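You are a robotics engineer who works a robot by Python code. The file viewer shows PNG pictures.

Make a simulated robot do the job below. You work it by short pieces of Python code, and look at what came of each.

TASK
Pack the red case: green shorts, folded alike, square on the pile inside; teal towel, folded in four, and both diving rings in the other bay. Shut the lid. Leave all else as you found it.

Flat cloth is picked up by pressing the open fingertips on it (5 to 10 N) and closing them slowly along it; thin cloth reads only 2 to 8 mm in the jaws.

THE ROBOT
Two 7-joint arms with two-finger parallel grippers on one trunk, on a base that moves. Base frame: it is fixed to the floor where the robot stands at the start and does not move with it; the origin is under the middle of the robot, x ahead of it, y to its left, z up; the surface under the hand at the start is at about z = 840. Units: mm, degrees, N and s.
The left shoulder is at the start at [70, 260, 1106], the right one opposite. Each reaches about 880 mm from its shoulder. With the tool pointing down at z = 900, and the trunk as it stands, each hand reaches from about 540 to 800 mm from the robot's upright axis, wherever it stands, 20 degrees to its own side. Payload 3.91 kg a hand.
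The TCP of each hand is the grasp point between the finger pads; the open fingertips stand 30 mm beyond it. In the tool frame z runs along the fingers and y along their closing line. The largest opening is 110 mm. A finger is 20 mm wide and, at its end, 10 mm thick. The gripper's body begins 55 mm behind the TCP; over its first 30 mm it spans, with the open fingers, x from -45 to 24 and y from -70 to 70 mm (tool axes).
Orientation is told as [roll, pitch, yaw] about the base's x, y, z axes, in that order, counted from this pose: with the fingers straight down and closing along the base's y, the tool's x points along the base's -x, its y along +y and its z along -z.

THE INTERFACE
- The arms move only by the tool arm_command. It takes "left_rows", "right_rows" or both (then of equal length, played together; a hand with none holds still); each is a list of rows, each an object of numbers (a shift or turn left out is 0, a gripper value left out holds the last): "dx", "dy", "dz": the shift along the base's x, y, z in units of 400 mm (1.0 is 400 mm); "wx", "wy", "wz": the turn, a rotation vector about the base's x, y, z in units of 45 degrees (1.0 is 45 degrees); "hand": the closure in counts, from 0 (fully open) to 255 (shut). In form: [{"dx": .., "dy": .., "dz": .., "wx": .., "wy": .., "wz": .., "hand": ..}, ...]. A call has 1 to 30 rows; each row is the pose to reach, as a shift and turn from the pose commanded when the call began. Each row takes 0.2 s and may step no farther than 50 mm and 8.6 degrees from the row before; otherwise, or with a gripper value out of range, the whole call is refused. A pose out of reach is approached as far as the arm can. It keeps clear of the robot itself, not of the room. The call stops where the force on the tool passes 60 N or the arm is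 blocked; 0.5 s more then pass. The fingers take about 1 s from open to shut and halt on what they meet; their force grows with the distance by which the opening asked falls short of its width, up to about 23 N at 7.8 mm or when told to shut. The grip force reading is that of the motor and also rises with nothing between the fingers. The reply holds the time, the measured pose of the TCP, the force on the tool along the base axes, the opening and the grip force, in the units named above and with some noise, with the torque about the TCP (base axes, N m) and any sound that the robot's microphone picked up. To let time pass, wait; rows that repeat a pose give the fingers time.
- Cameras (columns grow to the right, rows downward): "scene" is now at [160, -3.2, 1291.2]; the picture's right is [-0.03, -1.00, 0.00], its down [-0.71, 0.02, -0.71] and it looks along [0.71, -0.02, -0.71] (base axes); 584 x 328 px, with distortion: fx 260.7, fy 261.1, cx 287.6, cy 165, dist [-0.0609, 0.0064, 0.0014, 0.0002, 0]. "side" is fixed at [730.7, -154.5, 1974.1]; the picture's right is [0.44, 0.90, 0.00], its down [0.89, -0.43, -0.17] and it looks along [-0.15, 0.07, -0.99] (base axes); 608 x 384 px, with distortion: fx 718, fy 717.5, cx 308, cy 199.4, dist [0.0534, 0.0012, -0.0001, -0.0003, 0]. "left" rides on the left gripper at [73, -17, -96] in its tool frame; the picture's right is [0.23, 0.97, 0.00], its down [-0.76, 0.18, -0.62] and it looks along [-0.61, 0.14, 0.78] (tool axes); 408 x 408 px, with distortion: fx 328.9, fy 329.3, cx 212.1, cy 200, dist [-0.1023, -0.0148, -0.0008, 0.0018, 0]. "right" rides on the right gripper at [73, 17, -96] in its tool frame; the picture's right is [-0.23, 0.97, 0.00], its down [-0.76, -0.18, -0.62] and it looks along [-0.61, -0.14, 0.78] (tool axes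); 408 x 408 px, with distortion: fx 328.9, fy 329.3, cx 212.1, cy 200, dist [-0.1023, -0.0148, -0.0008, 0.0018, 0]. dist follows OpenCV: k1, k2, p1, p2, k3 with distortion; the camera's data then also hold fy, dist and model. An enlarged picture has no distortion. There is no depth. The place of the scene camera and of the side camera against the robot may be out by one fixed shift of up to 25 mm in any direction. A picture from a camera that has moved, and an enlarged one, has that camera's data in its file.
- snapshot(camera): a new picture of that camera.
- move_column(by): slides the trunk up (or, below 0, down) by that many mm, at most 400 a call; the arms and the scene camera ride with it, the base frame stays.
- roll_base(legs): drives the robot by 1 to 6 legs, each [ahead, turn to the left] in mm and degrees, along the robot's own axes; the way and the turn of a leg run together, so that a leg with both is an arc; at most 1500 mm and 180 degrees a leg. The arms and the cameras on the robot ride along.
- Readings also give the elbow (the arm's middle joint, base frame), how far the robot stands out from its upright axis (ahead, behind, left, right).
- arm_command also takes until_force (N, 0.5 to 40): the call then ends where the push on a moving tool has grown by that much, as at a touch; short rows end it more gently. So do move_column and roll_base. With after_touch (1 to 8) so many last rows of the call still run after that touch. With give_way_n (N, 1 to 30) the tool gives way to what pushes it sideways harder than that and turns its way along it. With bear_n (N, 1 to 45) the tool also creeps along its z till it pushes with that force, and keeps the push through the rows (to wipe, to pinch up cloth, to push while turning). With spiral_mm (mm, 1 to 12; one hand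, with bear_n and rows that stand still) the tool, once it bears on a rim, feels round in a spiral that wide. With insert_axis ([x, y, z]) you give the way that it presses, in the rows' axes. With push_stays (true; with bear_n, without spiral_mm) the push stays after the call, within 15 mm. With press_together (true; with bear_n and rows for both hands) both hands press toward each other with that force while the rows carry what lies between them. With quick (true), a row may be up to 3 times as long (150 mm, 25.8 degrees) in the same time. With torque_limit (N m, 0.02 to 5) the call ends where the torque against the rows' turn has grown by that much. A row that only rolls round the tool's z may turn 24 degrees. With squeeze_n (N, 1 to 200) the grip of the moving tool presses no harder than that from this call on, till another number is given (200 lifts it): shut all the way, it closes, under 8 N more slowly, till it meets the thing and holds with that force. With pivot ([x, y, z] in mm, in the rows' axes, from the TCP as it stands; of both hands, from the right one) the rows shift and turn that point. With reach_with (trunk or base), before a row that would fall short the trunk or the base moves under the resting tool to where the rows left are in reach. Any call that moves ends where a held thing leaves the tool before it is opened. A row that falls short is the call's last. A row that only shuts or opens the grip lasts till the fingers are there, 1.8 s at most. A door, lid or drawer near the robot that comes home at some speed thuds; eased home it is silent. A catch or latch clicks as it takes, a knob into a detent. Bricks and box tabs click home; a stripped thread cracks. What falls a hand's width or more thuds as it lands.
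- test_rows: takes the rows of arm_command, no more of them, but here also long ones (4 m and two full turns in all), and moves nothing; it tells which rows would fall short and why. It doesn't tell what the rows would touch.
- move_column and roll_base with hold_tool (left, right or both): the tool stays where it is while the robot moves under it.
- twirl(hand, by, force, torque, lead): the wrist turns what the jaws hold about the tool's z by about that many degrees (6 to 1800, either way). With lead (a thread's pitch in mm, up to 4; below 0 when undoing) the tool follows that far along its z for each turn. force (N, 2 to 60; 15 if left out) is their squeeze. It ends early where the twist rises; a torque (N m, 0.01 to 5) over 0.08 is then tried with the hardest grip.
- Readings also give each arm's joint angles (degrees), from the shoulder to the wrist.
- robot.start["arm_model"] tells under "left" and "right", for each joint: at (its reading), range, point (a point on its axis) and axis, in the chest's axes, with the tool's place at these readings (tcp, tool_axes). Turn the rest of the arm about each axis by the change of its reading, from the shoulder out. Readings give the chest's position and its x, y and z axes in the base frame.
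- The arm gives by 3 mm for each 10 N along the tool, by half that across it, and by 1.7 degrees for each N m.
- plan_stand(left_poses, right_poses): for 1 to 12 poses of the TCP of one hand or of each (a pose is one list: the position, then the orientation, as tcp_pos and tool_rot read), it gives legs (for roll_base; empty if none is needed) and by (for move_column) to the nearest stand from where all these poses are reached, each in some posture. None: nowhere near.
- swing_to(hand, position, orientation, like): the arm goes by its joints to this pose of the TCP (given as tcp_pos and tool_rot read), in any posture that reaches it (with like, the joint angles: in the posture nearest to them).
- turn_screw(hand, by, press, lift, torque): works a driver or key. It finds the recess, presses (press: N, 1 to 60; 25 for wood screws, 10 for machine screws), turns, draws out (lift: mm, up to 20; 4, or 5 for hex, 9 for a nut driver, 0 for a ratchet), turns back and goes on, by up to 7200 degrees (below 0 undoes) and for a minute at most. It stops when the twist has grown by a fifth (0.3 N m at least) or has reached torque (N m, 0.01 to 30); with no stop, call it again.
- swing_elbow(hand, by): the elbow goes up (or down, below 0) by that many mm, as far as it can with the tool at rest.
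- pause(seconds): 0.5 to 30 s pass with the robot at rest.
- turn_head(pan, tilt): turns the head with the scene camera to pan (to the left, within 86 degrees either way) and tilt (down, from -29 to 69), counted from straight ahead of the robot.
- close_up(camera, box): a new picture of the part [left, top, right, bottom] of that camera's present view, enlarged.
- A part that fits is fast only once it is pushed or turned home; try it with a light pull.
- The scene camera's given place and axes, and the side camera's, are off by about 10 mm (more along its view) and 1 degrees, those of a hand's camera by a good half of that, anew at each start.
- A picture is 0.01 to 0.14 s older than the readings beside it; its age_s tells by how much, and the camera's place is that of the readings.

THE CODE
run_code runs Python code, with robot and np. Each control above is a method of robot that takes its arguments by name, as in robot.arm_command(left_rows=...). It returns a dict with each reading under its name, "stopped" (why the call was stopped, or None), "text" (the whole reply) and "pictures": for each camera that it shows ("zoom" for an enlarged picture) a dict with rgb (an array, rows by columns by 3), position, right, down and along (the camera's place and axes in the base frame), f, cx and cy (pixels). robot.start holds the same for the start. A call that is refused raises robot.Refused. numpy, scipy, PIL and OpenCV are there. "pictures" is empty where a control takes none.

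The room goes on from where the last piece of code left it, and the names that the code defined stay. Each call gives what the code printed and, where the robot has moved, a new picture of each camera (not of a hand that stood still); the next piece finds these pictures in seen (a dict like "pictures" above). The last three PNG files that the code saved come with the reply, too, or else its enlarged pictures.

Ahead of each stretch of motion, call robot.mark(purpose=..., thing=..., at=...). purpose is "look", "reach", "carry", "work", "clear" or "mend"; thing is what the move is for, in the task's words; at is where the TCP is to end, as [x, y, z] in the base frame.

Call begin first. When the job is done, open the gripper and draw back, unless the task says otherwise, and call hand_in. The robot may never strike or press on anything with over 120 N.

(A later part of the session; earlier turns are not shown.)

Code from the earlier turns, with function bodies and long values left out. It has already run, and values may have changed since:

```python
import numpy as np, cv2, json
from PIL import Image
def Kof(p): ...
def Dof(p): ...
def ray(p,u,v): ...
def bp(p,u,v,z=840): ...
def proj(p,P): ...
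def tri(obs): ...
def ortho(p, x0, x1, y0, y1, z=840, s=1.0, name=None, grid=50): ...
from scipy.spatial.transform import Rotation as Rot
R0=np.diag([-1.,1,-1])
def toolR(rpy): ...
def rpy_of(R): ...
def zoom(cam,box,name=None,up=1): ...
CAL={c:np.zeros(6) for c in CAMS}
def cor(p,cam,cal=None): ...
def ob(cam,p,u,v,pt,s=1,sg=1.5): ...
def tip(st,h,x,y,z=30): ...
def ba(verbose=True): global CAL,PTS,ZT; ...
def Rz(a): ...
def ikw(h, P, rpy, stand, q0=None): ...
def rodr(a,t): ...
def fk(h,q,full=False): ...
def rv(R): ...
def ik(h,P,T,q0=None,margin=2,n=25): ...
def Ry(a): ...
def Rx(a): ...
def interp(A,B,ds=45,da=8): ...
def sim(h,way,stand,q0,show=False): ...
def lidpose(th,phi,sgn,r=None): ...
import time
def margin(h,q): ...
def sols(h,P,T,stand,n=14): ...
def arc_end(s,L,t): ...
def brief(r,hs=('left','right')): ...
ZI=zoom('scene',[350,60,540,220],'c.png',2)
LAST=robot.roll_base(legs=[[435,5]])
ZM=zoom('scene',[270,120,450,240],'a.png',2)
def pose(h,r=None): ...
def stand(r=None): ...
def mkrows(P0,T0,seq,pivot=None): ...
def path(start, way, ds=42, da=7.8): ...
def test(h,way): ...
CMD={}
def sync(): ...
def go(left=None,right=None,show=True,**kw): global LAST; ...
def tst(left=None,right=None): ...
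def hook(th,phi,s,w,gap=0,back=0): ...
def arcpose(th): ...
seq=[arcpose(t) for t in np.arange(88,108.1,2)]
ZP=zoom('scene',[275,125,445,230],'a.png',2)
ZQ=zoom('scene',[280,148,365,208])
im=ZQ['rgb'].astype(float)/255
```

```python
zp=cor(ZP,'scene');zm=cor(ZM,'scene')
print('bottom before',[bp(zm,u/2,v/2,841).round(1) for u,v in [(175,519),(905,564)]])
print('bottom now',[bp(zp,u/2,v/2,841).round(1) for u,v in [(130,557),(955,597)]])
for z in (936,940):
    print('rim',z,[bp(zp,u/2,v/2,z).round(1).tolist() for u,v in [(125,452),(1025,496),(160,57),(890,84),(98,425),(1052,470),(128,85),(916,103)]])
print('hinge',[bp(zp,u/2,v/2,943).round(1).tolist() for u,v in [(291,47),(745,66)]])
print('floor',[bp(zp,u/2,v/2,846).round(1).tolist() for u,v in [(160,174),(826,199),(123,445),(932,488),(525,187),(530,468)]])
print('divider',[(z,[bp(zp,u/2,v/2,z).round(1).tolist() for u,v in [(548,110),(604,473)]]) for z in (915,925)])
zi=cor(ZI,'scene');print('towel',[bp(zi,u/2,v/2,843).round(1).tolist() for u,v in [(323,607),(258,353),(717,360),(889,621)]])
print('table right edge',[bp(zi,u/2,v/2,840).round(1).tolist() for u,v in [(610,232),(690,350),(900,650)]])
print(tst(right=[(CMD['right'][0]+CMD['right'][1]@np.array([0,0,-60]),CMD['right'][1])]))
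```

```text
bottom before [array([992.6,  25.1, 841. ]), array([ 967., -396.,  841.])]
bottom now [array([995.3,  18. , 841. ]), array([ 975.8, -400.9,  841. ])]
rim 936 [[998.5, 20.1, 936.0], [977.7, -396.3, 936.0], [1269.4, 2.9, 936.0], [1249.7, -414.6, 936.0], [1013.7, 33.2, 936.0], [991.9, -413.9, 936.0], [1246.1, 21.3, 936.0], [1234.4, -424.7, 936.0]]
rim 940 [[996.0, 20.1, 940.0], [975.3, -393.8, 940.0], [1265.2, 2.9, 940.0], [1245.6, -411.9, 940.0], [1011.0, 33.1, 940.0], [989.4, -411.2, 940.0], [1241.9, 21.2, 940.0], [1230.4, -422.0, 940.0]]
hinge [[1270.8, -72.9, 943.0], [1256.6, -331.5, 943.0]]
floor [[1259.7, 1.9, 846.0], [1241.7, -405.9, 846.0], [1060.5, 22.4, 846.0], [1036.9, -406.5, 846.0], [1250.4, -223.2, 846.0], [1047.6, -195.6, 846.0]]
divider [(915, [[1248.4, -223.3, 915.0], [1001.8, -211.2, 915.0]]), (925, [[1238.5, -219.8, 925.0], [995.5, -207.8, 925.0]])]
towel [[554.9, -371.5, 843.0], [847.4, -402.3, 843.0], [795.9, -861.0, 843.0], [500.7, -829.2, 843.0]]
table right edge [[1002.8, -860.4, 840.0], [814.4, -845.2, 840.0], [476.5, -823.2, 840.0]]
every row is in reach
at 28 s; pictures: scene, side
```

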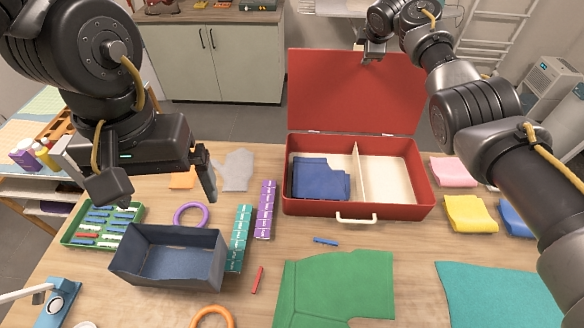

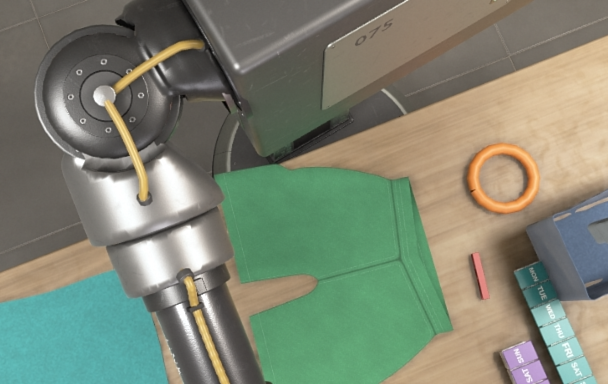

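```python
O1=np.array([676.0,-247.0,0]);A1=np.array([0.1876,0.9822,0]);B1=np.array([0.9822,-0.1876,0]);H1=-10.8
def sh(a,b,z): return O1+a*A1+b*B1+np.array([0,0,z])
def Tj(head,tilt,sgn): return Rz(head)@Ry(-tilt)@Rz(90*sgn)@R0   # jaws close along 'head'; fingers lean toward 'head' by tilt
def tipP(P,T): return np.array(P,float)-30*T[:,2]
def fold1(h,tl=40):
    sgn=1 if h=='right' else -1;a,b=(25,163) if h=='right' else (272,83);g=b-27
    way=[(tipP(sh(a,b,920),Tj(H1,0,sgn)),Tj(H1,0,sgn)),(tipP(sh(a,b,843),Tj(H1,0,sgn)),Tj(H1,0,sgn))]
    for f in (0.25,0.5,0.75,1):
        T=Tj(H1,tl*f,sgn);way.append((tipP(sh(a,g*np.cos(np.pi*f),850+0.85*g*np.sin(np.pi*f)),T),T))
    way.append((way[-1][0]-60*T[:,2],T))
    return way
def best_sim(h,way,S,n=8):
    ss=sols(h,*way[0],S,n);best=None
    for m,q in ss[:5]:
        o,_=sim(h,way,S,q);sc=(sum(e for e,_ in o),-min(x for _,x in o))
        if best is None or sc<best[0]: best=(sc,q.round().astype(int).tolist())
    return best
t0=time.time();res=[]
for bx in (150,200,250):
  for by,hd in ((0,-11),(-50,-11),(-100,-11),(0,-22)):
    for cz in (1200,1300,1400):
        S=(bx,by,hd,cz);l=best_sim('left',fold1('left'),S);r_=best_sim('right',fold1('right'),S)
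        if l and r_: res.append((l[0][0]+r_[0][0],max(l[0][1],r_[0][1]),S,l,r_))
res.sort(key=lambda t:t[:2])
for x in res[:14]: print(x)
print(time.time()-t0)
```

```text
(0, -8, (250, 0, -11, 1400), ((0, -14), [82, 8, -117, 74, -61, 0, 68]), ((0, -8), [43, -6, 0, 50, -50, -96, -36]))
(0, -6, (250, -50, -11, 1400), ((0, -18), [83, 15, -119, 81, -58, -2, 67]), ((0, -6), [43, -16, -20, 46, 54, -93, -119]))
(21, -3, (250, 0, -22, 1400), ((0, -3), [19, 0, -10, 93, 9, -112, -78]), ((21, -3), [51, -17, -15, 33, -15, -85, -64]))
(28, -4, (200, -100, -11, 1400), ((0, -10), [82, 19, -118, 71, -59, 2, 55]), ((28, -4), [54, -19, -12, 26, 9, -82, -77]))
(38, -2, (150, 0, -11, 1300), ((0, -5), [93, 2, -125, 53, -62, 22, 56]), ((38, -2), [71, -12, -4, 12, 0, -83, -78]))
(74, -2, (200, 0, -11, 1300), ((31, -2), [95, 7, -123, 72, -60, 14, 68]), ((43, -2), [51, -10, -11, 53, 8, -105, -84]))
(109, -2, (200, -100, -11, 1300), ((32, -2), [96, 21, -123, 84, -60, 9, 64]), ((77, -2), [52, -17, -12, 49, -3, -103, -66]))
(163, -2, (250, 0, -22, 1300), ((121, -2), [98, 25, -122, 100, -60, 2, 85]), ((42, -2), [53, -20, -25, 46, 40, -104, -111]))
(172, -2, (200, 0, -11, 1200), ((19, -2), [108, 7, -124, 79, -62, 23, 72]), ((153, -2), [101, -4, -132, 43, -67, 38, 51]))
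(172, -2, (200, -50, -11, 1200), ((54, -2), [109, 14, -125, 85, -62, 21, 70]), ((118, -2), [101, -10, -133, 42, -65, 41, 56]))
(196, -2, (250, -100, -11, 1300), ((44, -2), [98, 24, -123, 97, -60, 4, 73]), ((152, -2), [42, -15, -20, 68, 7, -113, -73]))
(214, -2, (200, -100, -11, 1200), ((88, -2), [110, 21, -125, 90, -63, 18, 67]), ((126, -2), [101, -16, -137, 38, -63, 45, 61]))
(217, -2, (150, 0, -11, 1200), ((0, -7), [105, 3, -127, 61, -64, 30, 60]), ((217, -2), [69, -12, -6, 35, 7, -104, -83]))
(231, -2, (250, 0, -11, 1300), ((59, -2), [97, 9, -122, 86, -60, 8, 78]), ((172, -2), [94, 5, -124, 62, -61, 19, 60]))
8.198775053024292
at 28 s; pictures: none, as the robot has not moved
```

```python
for tl in (20,30):
  res=[]
  for bx in (200,230,260):
    for by,hd in ((30,-11),(-20,-11),(30,0),(-20,0),(10,-5)):
      for cz in (1330,1415):
        S=(bx,by,hd,cz);l=best_sim('left',fold1('left',tl),S);r_=best_sim('right',fold1('right',tl),S)
        if l and r_: res.append((l[0][0]+r_[0][0],max(l[0][1],r_[0][1]),S,l,r_))
  res.sort(key=lambda t:t[:2]);print(tl)
  for x in res[:9]: print(x)
```

```text
20
(0, -6, (230, -20, -11, 1330), ((0, -16), [92, 11, -122, 81, -59, 7, 71]), ((0, -6), [88, -2, -124, 47, -62, 21, 54]))
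(0, -5, (230, 10, -5, 1415), ((0, -10), [79, -6, -121, 52, -60, 8, 58]), ((0, -5), [79, 9, -121, 47, -58, 13, 50]))
(0, -4, (200, 10, -5, 1330), ((0, -13), [88, -5, -120, 54, -64, 15, 58]), ((0, -4), [88, 7, -125, 47, -62, 22, 51]))
(0, -4, (200, 10, -5, 1415), ((0, -12), [64, -9, -54, 20, -72, -44, 7]), ((0, -4), [56, 4, -15, 25, -57, -73, -23]))
(0, -4, (230, -20, -11, 1415), ((0, -20), [81, 9, -120, 69, -58, 2, 64]), ((0, -4), [47, -7, -8, 41, -37, -88, -42]))
(0, -4, (260, 30, -11, 1415), ((0, -15), [81, 3, -121, 70, -58, 2, 70]), ((0, -4), [79, 5, -121, 48, -58, 12, 49]))
(0, -3, (200, -20, 0, 1330), ((0, -7), [41, -17, -15, 64, -8, -107, -71]), ((0, -3), [90, 14, -123, 58, -61, 17, 59]))
(0, -3, (200, -20, 0, 1415), ((0, -7), [58, -11, -31, 23, -63, -67, -14]), ((0, -3), [78, 10, -121, 42, -58, 15, 51]))
(0, -3, (260, -20, -11, 1415), ((0, -16), [81, 10, -120, 77, -58, -2, 69]), ((0, -3), [46, -5, -7, 43, -65, -88, -17]))
30
(0, -9, (200, 10, -5, 1415), ((0, -9), [38, -15, -20, 54, 15, -95, -87]), ((0, -9), [55, 3, -13, 27, -55, -75, -25]))
(0, -9, (230, 30, -11, 1415), ((0, -12), [30, -9, -22, 70, 17, -102, -83]), ((0, -9), [49, -2, -6, 37, -45, -85, -39]))
(0, -7, (200, -20, 0, 1415), ((0, -7), [43, -14, -14, 46, -30, -91, -51]), ((0, -7), [44, 2, 4, 47, -50, -92, -33]))
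(0, -7, (230, 10, -5, 1415), ((0, -10), [80, -6, -123, 53, -58, 10, 59]), ((0, -7), [38, -3, 0, 59, -18, -97, -65]))
(0, -6, (230, -20, 0, 1415), ((0, -9), [38, -14, -11, 54, -46, -96, -38]), ((0, -6), [34, -2, 6, 65, -28, -100, -55]))
(0, -6, (260, -20, -11, 1415), ((0, -6), [28, -1, -35, 79, 49, -110, -106]), ((0, -7), [36, -9, -12, 60, 0, -97, -76]))
(0, -5, (260, -20, 0, 1415), ((0, -10), [76, -4, -110, 57, -66, -2, 53]), ((0, -5), [31, -5, 13, 72, -44, -105, -45]))
(0, -5, (260, 10, -5, 1415), ((0, -5), [78, -2, -116, 62, -62, 1, 62]), ((0, -6), [37, -4, 11, 60, -58, -101, -34]))
(0, -4, (230, 30, 0, 1415), ((0, -4), [38, -18, -21, 52, -8, -94, -65]), ((0, -7), [33, 2, -3, 67, 17, -100, -95]))
at 28 s; pictures: none, as the robot has not moved
```

```python
P,T=CMD['right']
sr=path(CMD['right'],[(P-25*T[:,2],T,55)],ds=13)
sr+=path(sr[-1],[(P-70*T[:,2]+[-10,0,0],T,55),([1085,-185,1060],Tj(2.7,0,1),55)])
sl=path(CMD['left'],[([950,175,1150],Tj(2.7,0,-1),55)])
print(len(sr),len(sl),tst(left=sl,right=sr))
```

```text
11 12 left hand would fall short: row 2, 3, 4, 5, 6, 7, 8, 9, 10, 11, 12 (row 2: joint 7 at its end (1 is at the shoulder); short by 5.0 mm and 2.0 degrees; another posture of the arm reaches the last pose; with reach_with the robot looks for a place from which the rows are in reach)
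at 28 s; pictures: scene, side
```

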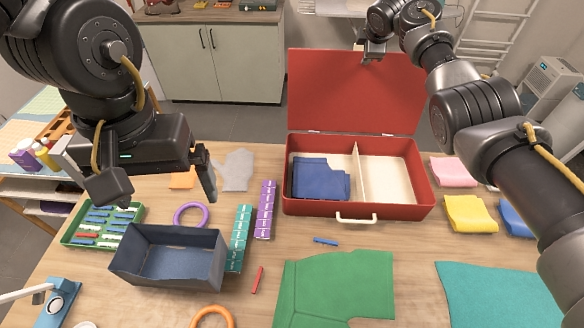

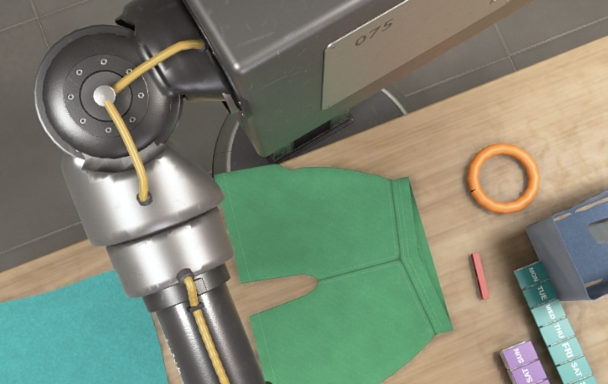

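```python
sl=path(CMD['left'],[([950,175,1150],Tj(2.7,0,1),55)])
print(tst(left=sl,right=sr))
def fold1(h,tl=30):
    sgn=1;a,b=(25,163) if h=='right' else (272,83);g=b-27
    way=[(tipP(sh(a,b,920),Tj(H1,0,sgn)),Tj(H1,0,sgn)),(tipP(sh(a,b,843),Tj(H1,0,sgn)),Tj(H1,0,sgn))]
    for f in (0.25,0.5,0.75,1):
        T=Tj(H1,tl*f,sgn);way.append((tipP(sh(a,g*np.cos(np.pi*f),850+0.85*g*np.sin(np.pi*f)),T),T))
    way.append((way[-1][0]-60*T[:,2],T))
    return way
ql=sim('left',[sl[-1][:2]],stand(),LAST['left_joint angles'])[1]
qr=sim('right',[sr[1][:2],sr[-1][:2]],stand(),LAST['right_joint angles'])[1]
for S in [(235,25,-8,1415),(250,25,-8,1415),(250,25,-12,1415),(235,25,-8,1380)]:
    print(S,sim('left',fold1('left'),S,ql)[0],sim('right',fold1('right'),S,qr)[0])
```

```text
every row is in reach
(235, 25, -8, 1415) [(0, 20), (0, 15), (0, 23), (0, 26), (0, 24), (0, 26), (0, 9)] [(0, 7), (0, 19), (0, 13), (0, 8), (0, 14), (0, 22), (0, 15)]
(250, 25, -8, 1415) [(0, 22), (0, 17), (0, 24), (0, 26), (0, 23), (0, 24), (0, 6)] [(0, 6), (0, 19), (0, 12), (0, 7), (0, 14), (0, 20), (0, 14)]
(250, 25, -12, 1415) [(0, 25), (0, 24), (0, 27), (0, 26), (0, 21), (0, 20), (0, 3)] [(0, 7), (0, 16), (0, 14), (0, 8), (0, 14), (0, 22), (0, 16)]
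(235, 25, -8, 1380) [(0, 22), (0, 18), (0, 24), (0, 25), (0, 21), (0, 18), (0, 7)] [(0, 7), (0, 19), (0, 8), (2, 2), (0, 7), (0, 16), (0, 9)]
at 28 s; pictures: scene, side
```

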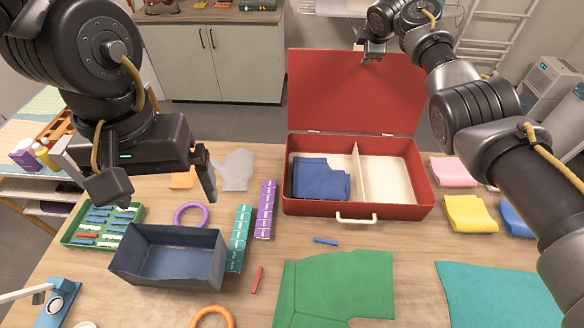

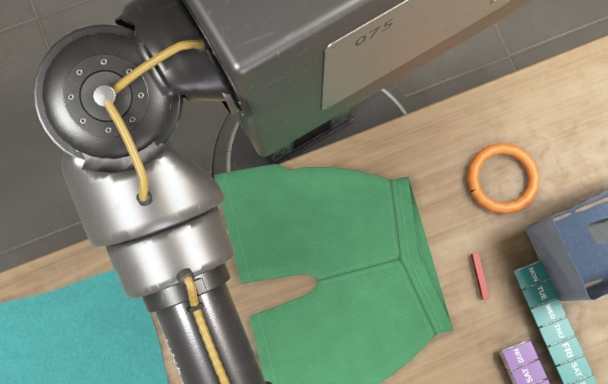

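```python
robot.mark(purpose='clear',thing='lid of the red case',at=[1085,-185,1060])
go(left=sl,right=sr)
ZT1=zoom('right',[40,0,360,270],'a.png',2)
```

```text
t=31.1 stopped=None base=[427.4, 23.7, 5.4] chestz=1416.4
 left p=[948.1, 175.3, 1150.4] r=[-0.1, -0.1, 92.8] F=[0.1, 0.4, 0.0] M=[-0.06, 0.0, 0.0] open=55.3 gf=0.1 q=[103, 11, -113, 93, -69, 12, -101]
 right p=[1084.2, -184.3, 1059.6] r=[-0.2, 0.0, 92.9] F=[-0.1, -0.1, -0.1] M=[0.02, -0.01, 0.01] open=54.9 gf=0.1 q=[42, -3, 13, 72, -26, -115, -71]
 left joints allow a turn about the tool's z of: [80.0, -270.0] | right joints allow a turn about the tool's z of: [30.0, -100.0]
at 31 s; pictures: scene, right, left, side, a.png
```

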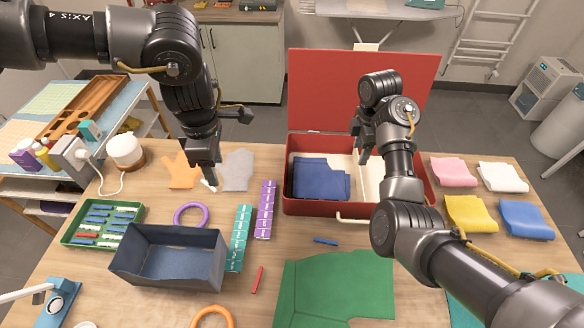

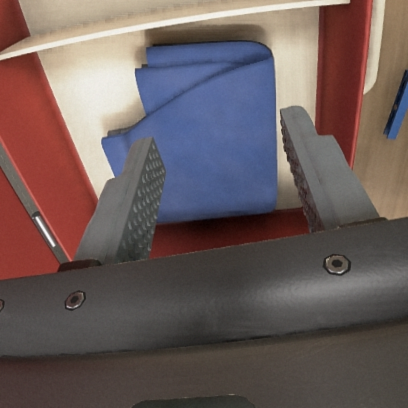

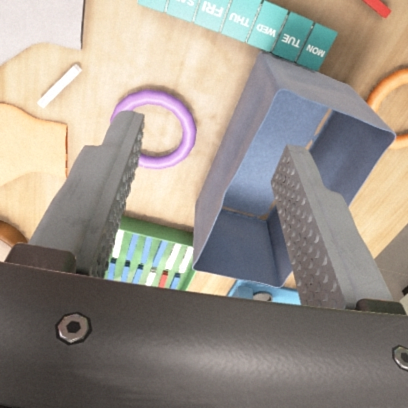

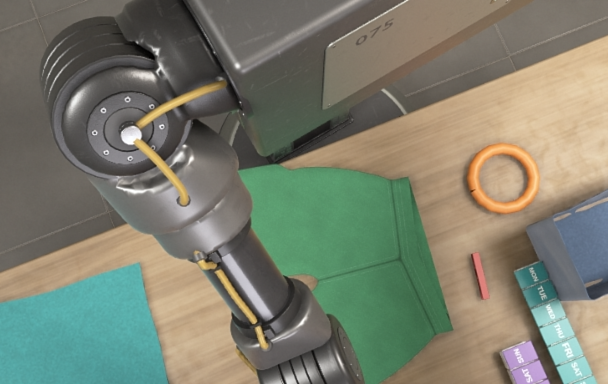

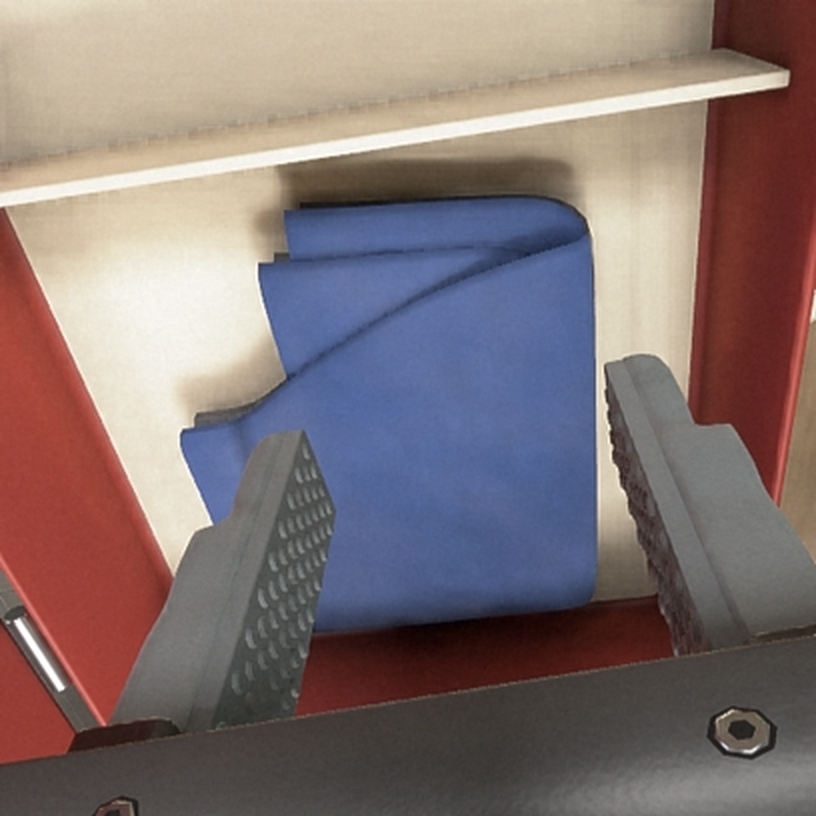

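```python
zq=cor(ZQ,'scene');zt=cor(ZT1,'right');s_=1400/584
for n,a_,b_ in [('waistR',(750,128),(181,432)),('leg1',(991,292),(258,264)),('leg2',(1055,343),(285,211)),('foldR',(1018,672),(589,236)),('foldL',(306,628),(592,600))]:
    X,e=tri([(zq,a_[0]/s_,a_[1]/s_),(zt,b_[0]/2,b_[1]/2)]);print(n,X.round(1),np.round(e,1))
print('waistL',bp(zq,322/s_,108/s_,882))
print('divider near top',tri([(zp,604/2,473/2),(zt,789/2,78/2)]), bp(zt,789/2,78/2,922),bp(zt,0,197/2,922),bp(zt,725/2,50/2,846))
ZT2=zoom('right',[90,20,200,160],'a.png',2)
ZT3=zoom('scene',[282,165,360,205])
im=ZT3['rgb'].astype(float)/255
Image.fromarray((np.clip(im**0.5,0,1)*255).astype(np.uint8)).resize((1400,784),Image.LANCZOS).save('b.png')
ortho(zt,960,1280,-260,60,z=880,s=2.5,name='c.png')
lp=cor(seen['left'],'left');print('purple',tri([(lp,152,129),(cor(seen['scene'],'scene'),190.5,215.5)]))
```

```text
waistR [1212.7 -121.1  869.5] [0.7 0.7]
leg1 [1158.  -180.4  867. ] [0.2 0.2]
leg2 [1143.1 -195.6  864.4] [0.4 0.4]
foldR [1038.  -169.8  869.7] [1.1 1.1]
foldL [1048.7    2.2  869.2] [0.2 0.2]
waistL [1208.91819491   -2.29645723  882.        ]
divider near top (array([ 994.10121048, -211.03273418,  924.6802383 ]), [3.5170684523803937, 3.517068452380415]) [ 991.53696838 -213.68049724  922.        ] [1207.78495912 -224.9884532   922.        ] [ 987.34278235 -212.77226761  846.        ]
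purple (array([989.14622308, 323.67635183, 842.122974  ]), [3.1559348541300483, 3.155934854130007])
at 31 s; pictures: a.png, b.png, c.png
```

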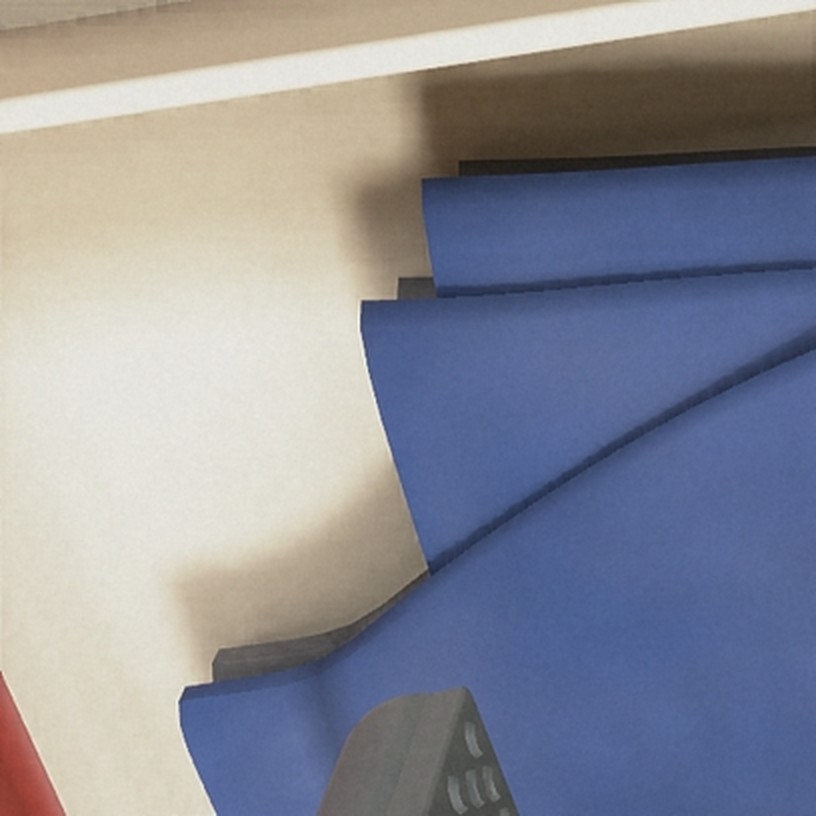

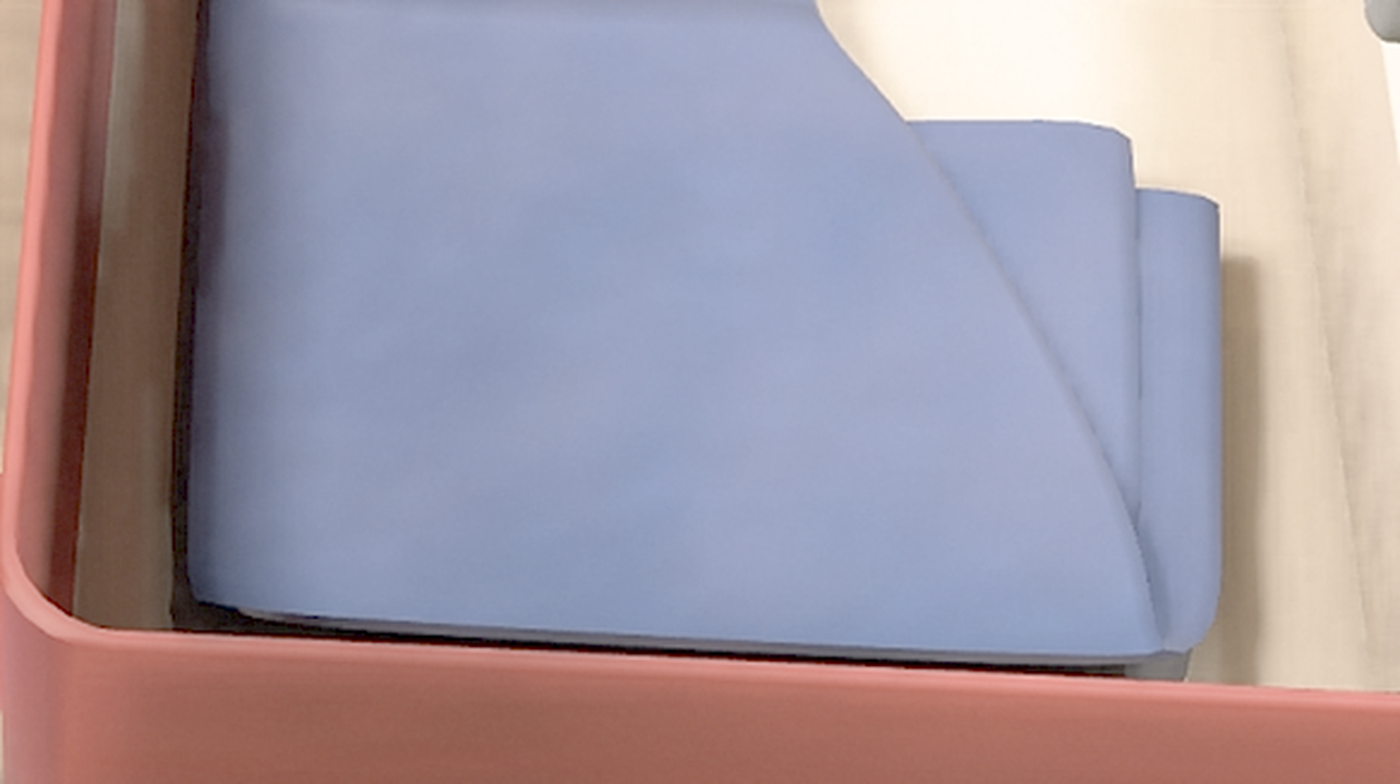

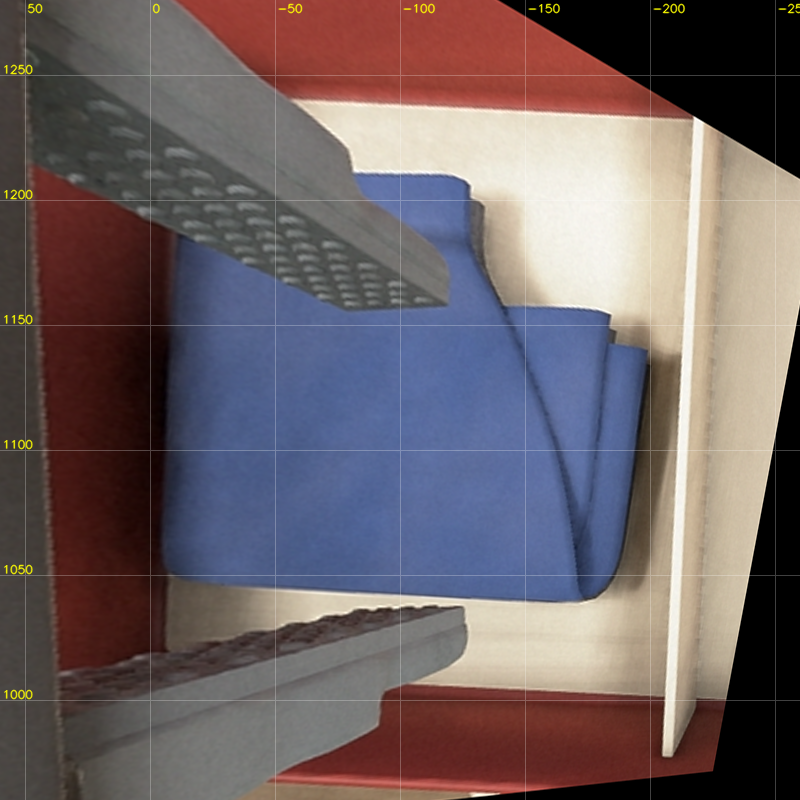

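```python
robot.mark(purpose='reach',thing='green shorts',at=sh(25,163,873).round().tolist())
LAST=robot.roll_base(legs=[[-188,-13.5]])
LAST=robot.turn_head(pan=-3,tilt=58);brief(LAST);sync()
def fold1(h,tl=30):
    sgn=1;a,b=(25,163) if h=='right' else (272,83);g=b-27
    way=[(tipP(sh(a,b,900),Tj(H1,0,sgn)),Tj(H1,0,sgn)),(tipP(sh(a,b,843),Tj(H1,0,sgn)),Tj(H1,0,sgn))]
    for f in (0.25,0.5,0.75,1):
        T=Tj(H1,tl*f,sgn);way.append((tipP(sh(a,g*np.cos(np.pi*f),850+0.85*g*np.sin(np.pi*f)),T),T))
    way.append((way[-1][0]-60*T[:,2],T))
    return way
print(tst(left=fold1('left'),right=fold1('right')))
print(LAST['right_elbow'],LAST['left_elbow'])
```

```text
t=34.4 stopped=None base=[229.7, 20.0, -8.1] chestz=1416.4
 left p=[776.4, 50.2, 1150.5] r=[-0.1, -0.1, 78.9] F=[0.0, 0.2, 0.0] M=[-0.03, -0.01, 0.0] open=55.3 gf=0.0 q=[103, 11, -113, 94, -69, 12, -101]
 right p=[823.8, -331.8, 1059.5] r=[-0.2, 0.0, 79.1] F=[0.0, 0.3, 0.1] M=[-0.03, -0.01, 0.0] open=54.9 gf=0.1 q=[42, -3, 13, 72, -26, -115, -71]
every row is in reach
[540.0, -269.0, 1155.0] [712.0, 266.0, 1492.0]
at 34 s; pictures: scene, right, left, side
```

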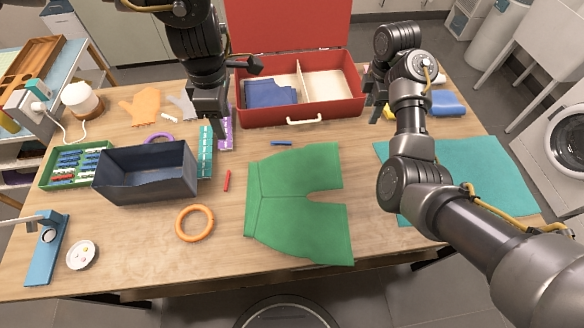

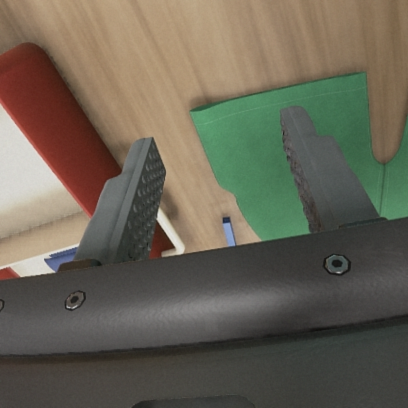

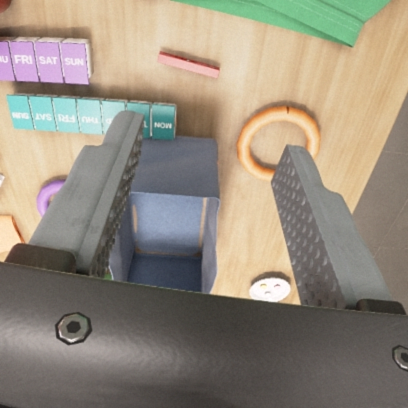

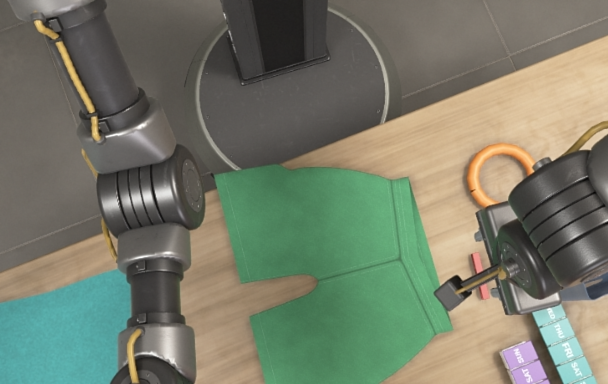

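```python
def overlay(Z,cam,pts,name,up=2,lines=None):
    p=cor(Z,cam);im=cv2.resize(np.ascontiguousarray(Z['rgb']),None,fx=up,fy=up,interpolation=cv2.INTER_CUBIC)
    for P in pts:
        u,v=(proj(p,P)[0]+0.5)*up-0.5;cv2.drawMarker(im,(int(round(u)),int(round(v))),(255,0,255),cv2.MARKER_CROSS,12,1)
    for Ls in (lines or []):
        uv=((proj(p,Ls)+0.5)*up-0.5).round().astype(np.int32);cv2.polylines(im,[uv],True,(255,255,0),1,cv2.LINE_AA)
    Image.fromarray(im).save(name)
sp=[PTS[n] for n in ('hNo','hNi','hFi','hFo','cr','sm','wN','wF','rn')]
ZU=zoom('scene',[190,135,420,275]);overlay(ZU,'scene',sp,'a.png')
ZV=zoom('right',[160,30,408,278]);overlay(ZV,'right',sp,'b.png')
ZW=zoom('left',[160,0,408,248]);overlay(ZW,'left',sp,'c.png')
```

```text
at 34 s; pictures: a.png, b.png, c.png
```

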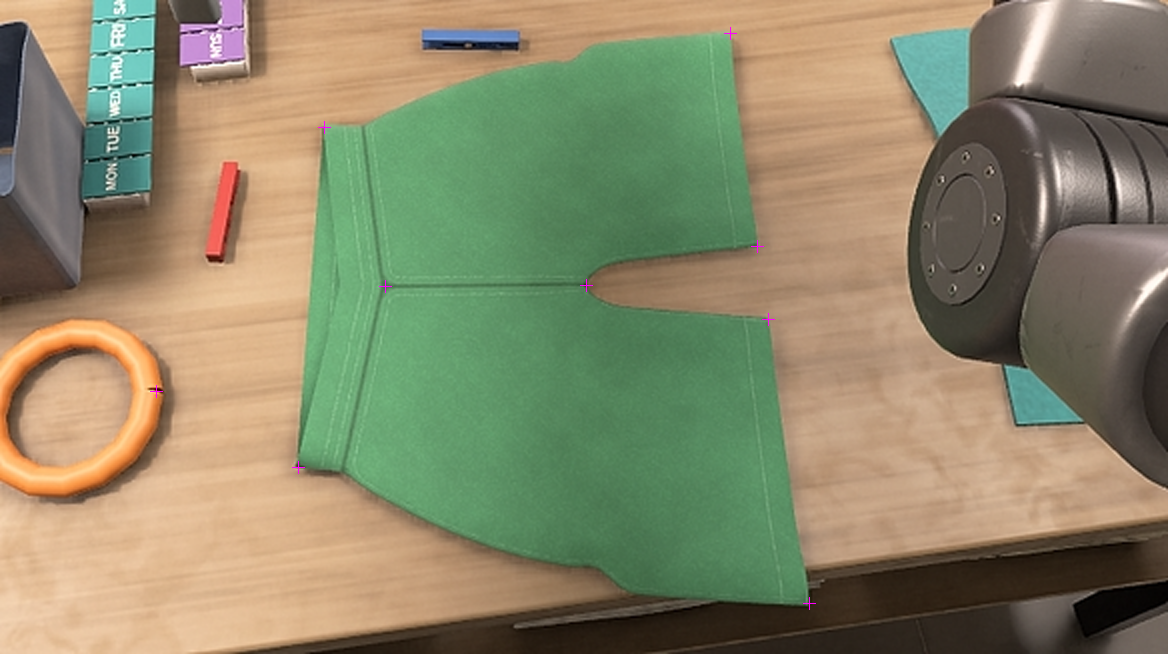

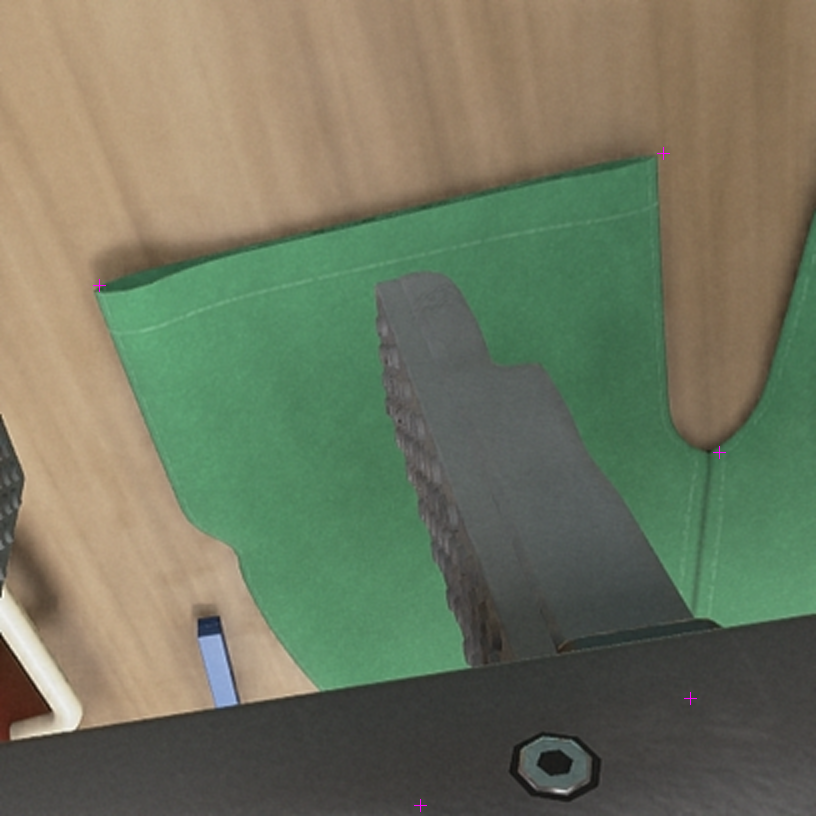

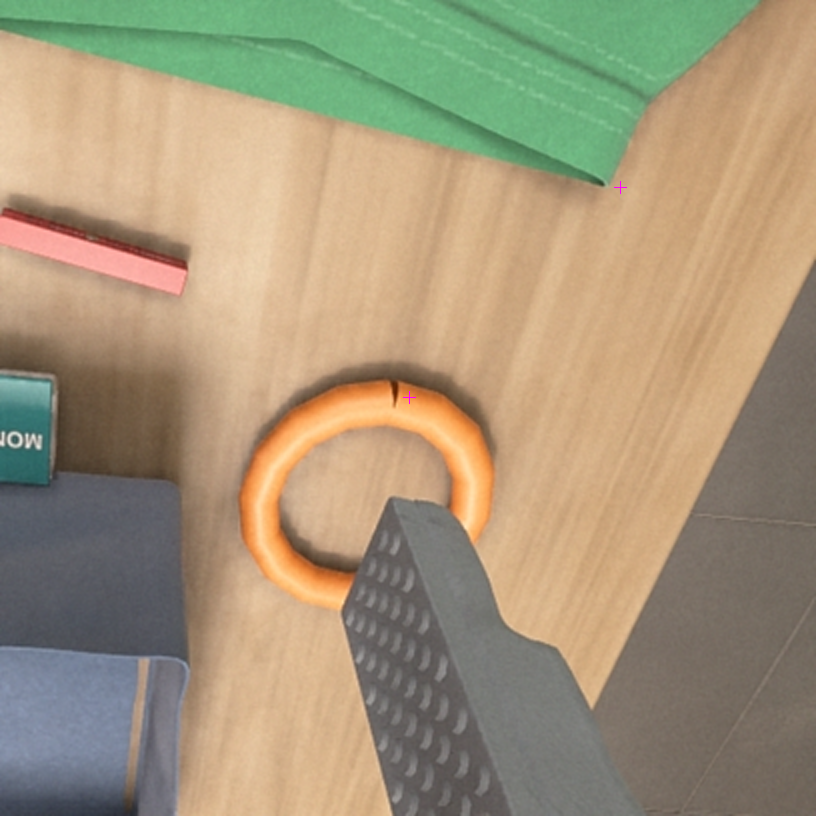

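```python
ob('left',ZW,606,185,'wN',2,2);ob('left',ZW,394,394,'rn',2,2)
for n,(u,v) in dict(hFo=(96,291),hFi=(657,157),cr=(710,451)).items(): ob('right',ZV,u,v,n,2,2)
for n,(u,v) in dict(hNo=(808,605),hNi=(769,319),hFi=(758,246),hFo=(730,33),cr=(586,286),sm=(383,286),wN=(299,465),wF=(324,127),rn=(155,390)).items(): ob('scene',ZU,u,v,n,2,2)
ba(False);print(ZT,CAL['left'].round(2))
T0=Tj(H1,0,1)
gl=tipP(sh(268,83,851),T0);gr=tipP(sh(25,161,851),T0)
def ease(start,way,ds=42,da=7.8,tail=(14,6)):
    # like path, but slowing over the last millimetres
    s=path(start,way,ds,da);P,T=s[-1][0],s[-1][1];prev=s[-2] if len(s)>1 else start
    d=P-prev[0];n=np.linalg.norm(d);ins=[]
    for t in tail:
        if t<0.7*n:
            f=1-t/n;ins.append((prev[0]+d*f,Rot.from_rotvec(rv(T@prev[1].T)*f).as_matrix()@prev[1],s[-1][2]))
    return s[:-1]+ins+s[-1:]
sl=ease(CMD['left'],[(gl+[0,0,45],T0,55),(gl,T0,55)])
sr=ease(CMD['right'],[(gr+[0,0,45],T0,55),(gr,T0,55)],ds=32)
robot.mark(purpose='reach',thing='far side seam of the green shorts',at=gr.round().tolist())
go(left=sl,right=sr)
```

```text
838.7813564033722 [-1.72 -0.93 12.69  0.07 -0.59 -0.27]
t=36.9 stopped=None base=[229.7, 20.0, -8.1] chestz=1415.8
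 left p=[807.7, 0.6, 880.9] r=[-0.1, -0.1, 78.9] F=[-0.2, 0.3, -0.3] M=[-0.05, -0.02, -0.02] open=55.3 gf=0.1 q=[71, -8, -127, 41, -53, 11, -124]
 right p=[838.8, -252.6, 881.0] r=[-0.2, -0.1, 79.1] F=[0.3, 0.2, -0.1] M=[-0.01, 0.03, 0.01] open=54.9 gf=0.1 q=[42, -2, -7, 38, -19, -79, -62]
 left joints allow a turn about the tool's z of: [60.0, -360.0] | right joints allow a turn about the tool's z of: [300.0, -140.0]
at 37 s; pictures: scene, right, left, side
```

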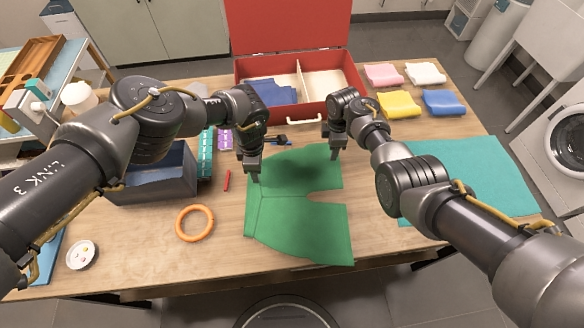

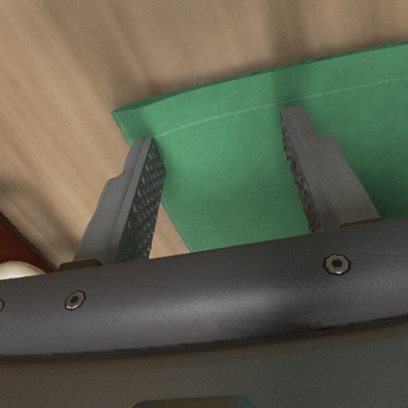

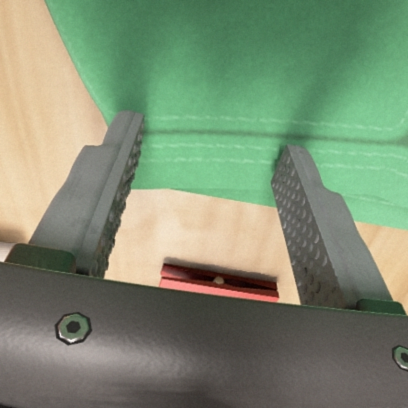

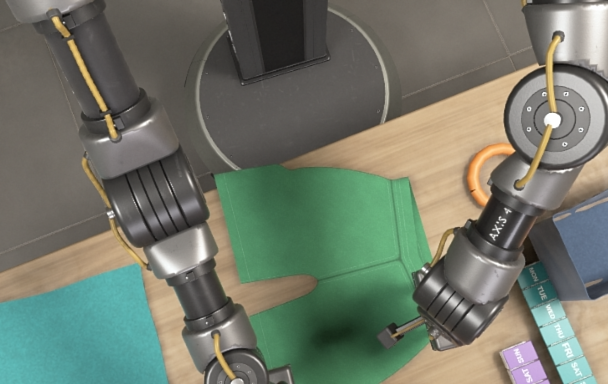

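```python
def pinchseq(P,T,w0,nwait=5,nclose=8,nhold=2,shift=None):
    sh_=np.zeros(3) if shift is None else np.array(shift,float)
    return [(P,T,w0)]*nwait+[(P+sh_*k/nclose,T,w0*(1-k/nclose)) for k in range(1,nclose+1)]+[(P+sh_,T,0)]*nhold
robot.mark(purpose='reach',thing='far side seam of the green shorts',at=(gr-[0,0,10]).round().tolist())
go(left=pinchseq(gl-[0,0,6],T0,55),right=pinchseq(gr-[0,0,6]-2*B1,T0,55),bear_n=7)
Z=zoom('scene',[190,115,420,275],'a.png',2)
```

```text
t=41.0 stopped=None base=[229.7, 20.0, -8.1] chestz=1415.8
 left p=[807.0, -0.7, 874.6] r=[-0.1, 0.1, 79.0] F=[0.0, -1.9, 8.8] M=[-0.09, 0.0, -0.03] open=5.9 gf=17.1 q=[70, -10, -128, 38, -52, 12, -125]
 right p=[836.8, -251.4, 872.4] r=[-0.2, -0.1, 79.3] F=[-1.6, 1.4, 7.3] M=[0.05, 0.04, -0.01] open=9.4 gf=22.5 q=[43, -2, -8, 34, -18, -76, -63]
 left joints allow a turn about the tool's z of: [60.0, -360.0] | right joints allow a turn about the tool's z of: [290.0, -130.0]
at 41 s; pictures: scene, right, left, side, a.png
```

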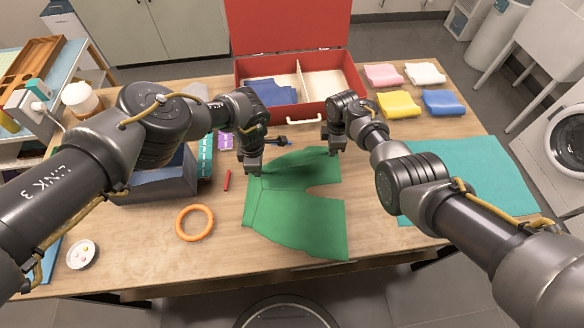

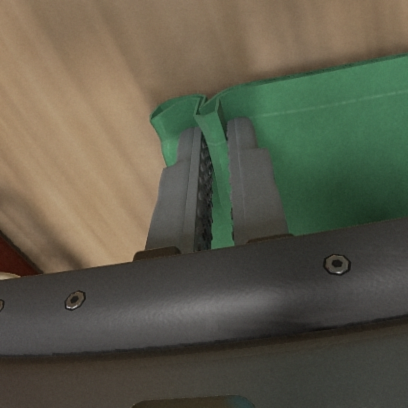

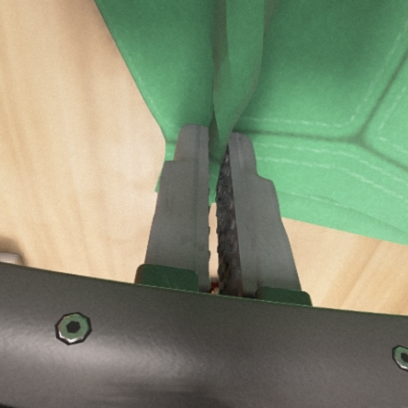

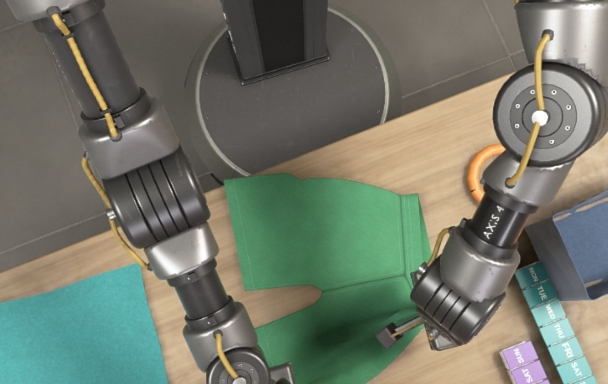

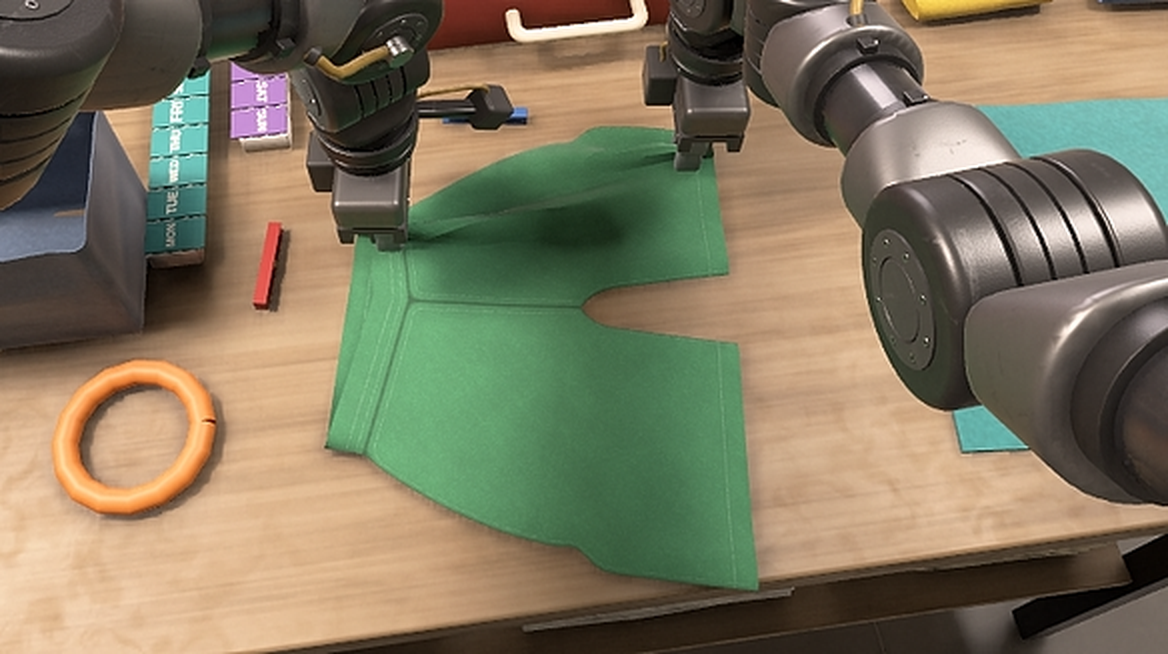

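```python
z=cor(Z,'scene')
Q={n:bp(z,u/2,v/2,h) for n,(u,v,h) in dict(hNo=(758,588,846),hNi=(738,344,844),hFi=(728,274,844),cr=(582,308,843),sm=(409,301,844),wN=(326,446,847)).items()}
print({n:p.round(1).tolist() for n,p in Q.items()})
ZX=zoom('side',[205,150,445,340],'a.png',2)
ZY=zoom('left',[120,60,330,270],'b.png',2)
ZZ=zoom('right',[120,60,300,240],'c.png',2)
```

```text
{'hNo': [493.8, -199.6, 846.0], 'hNi': [663.7, -240.6, 844.0], 'hFi': [721.7, -251.1, 844.0], 'cr': [715.8, -133.7, 843.0], 'sm': [746.9, -5.4, 844.0], 'wN': [644.2, 68.1, 847.0]}
at 41 s; pictures: a.png, b.png, c.png
```

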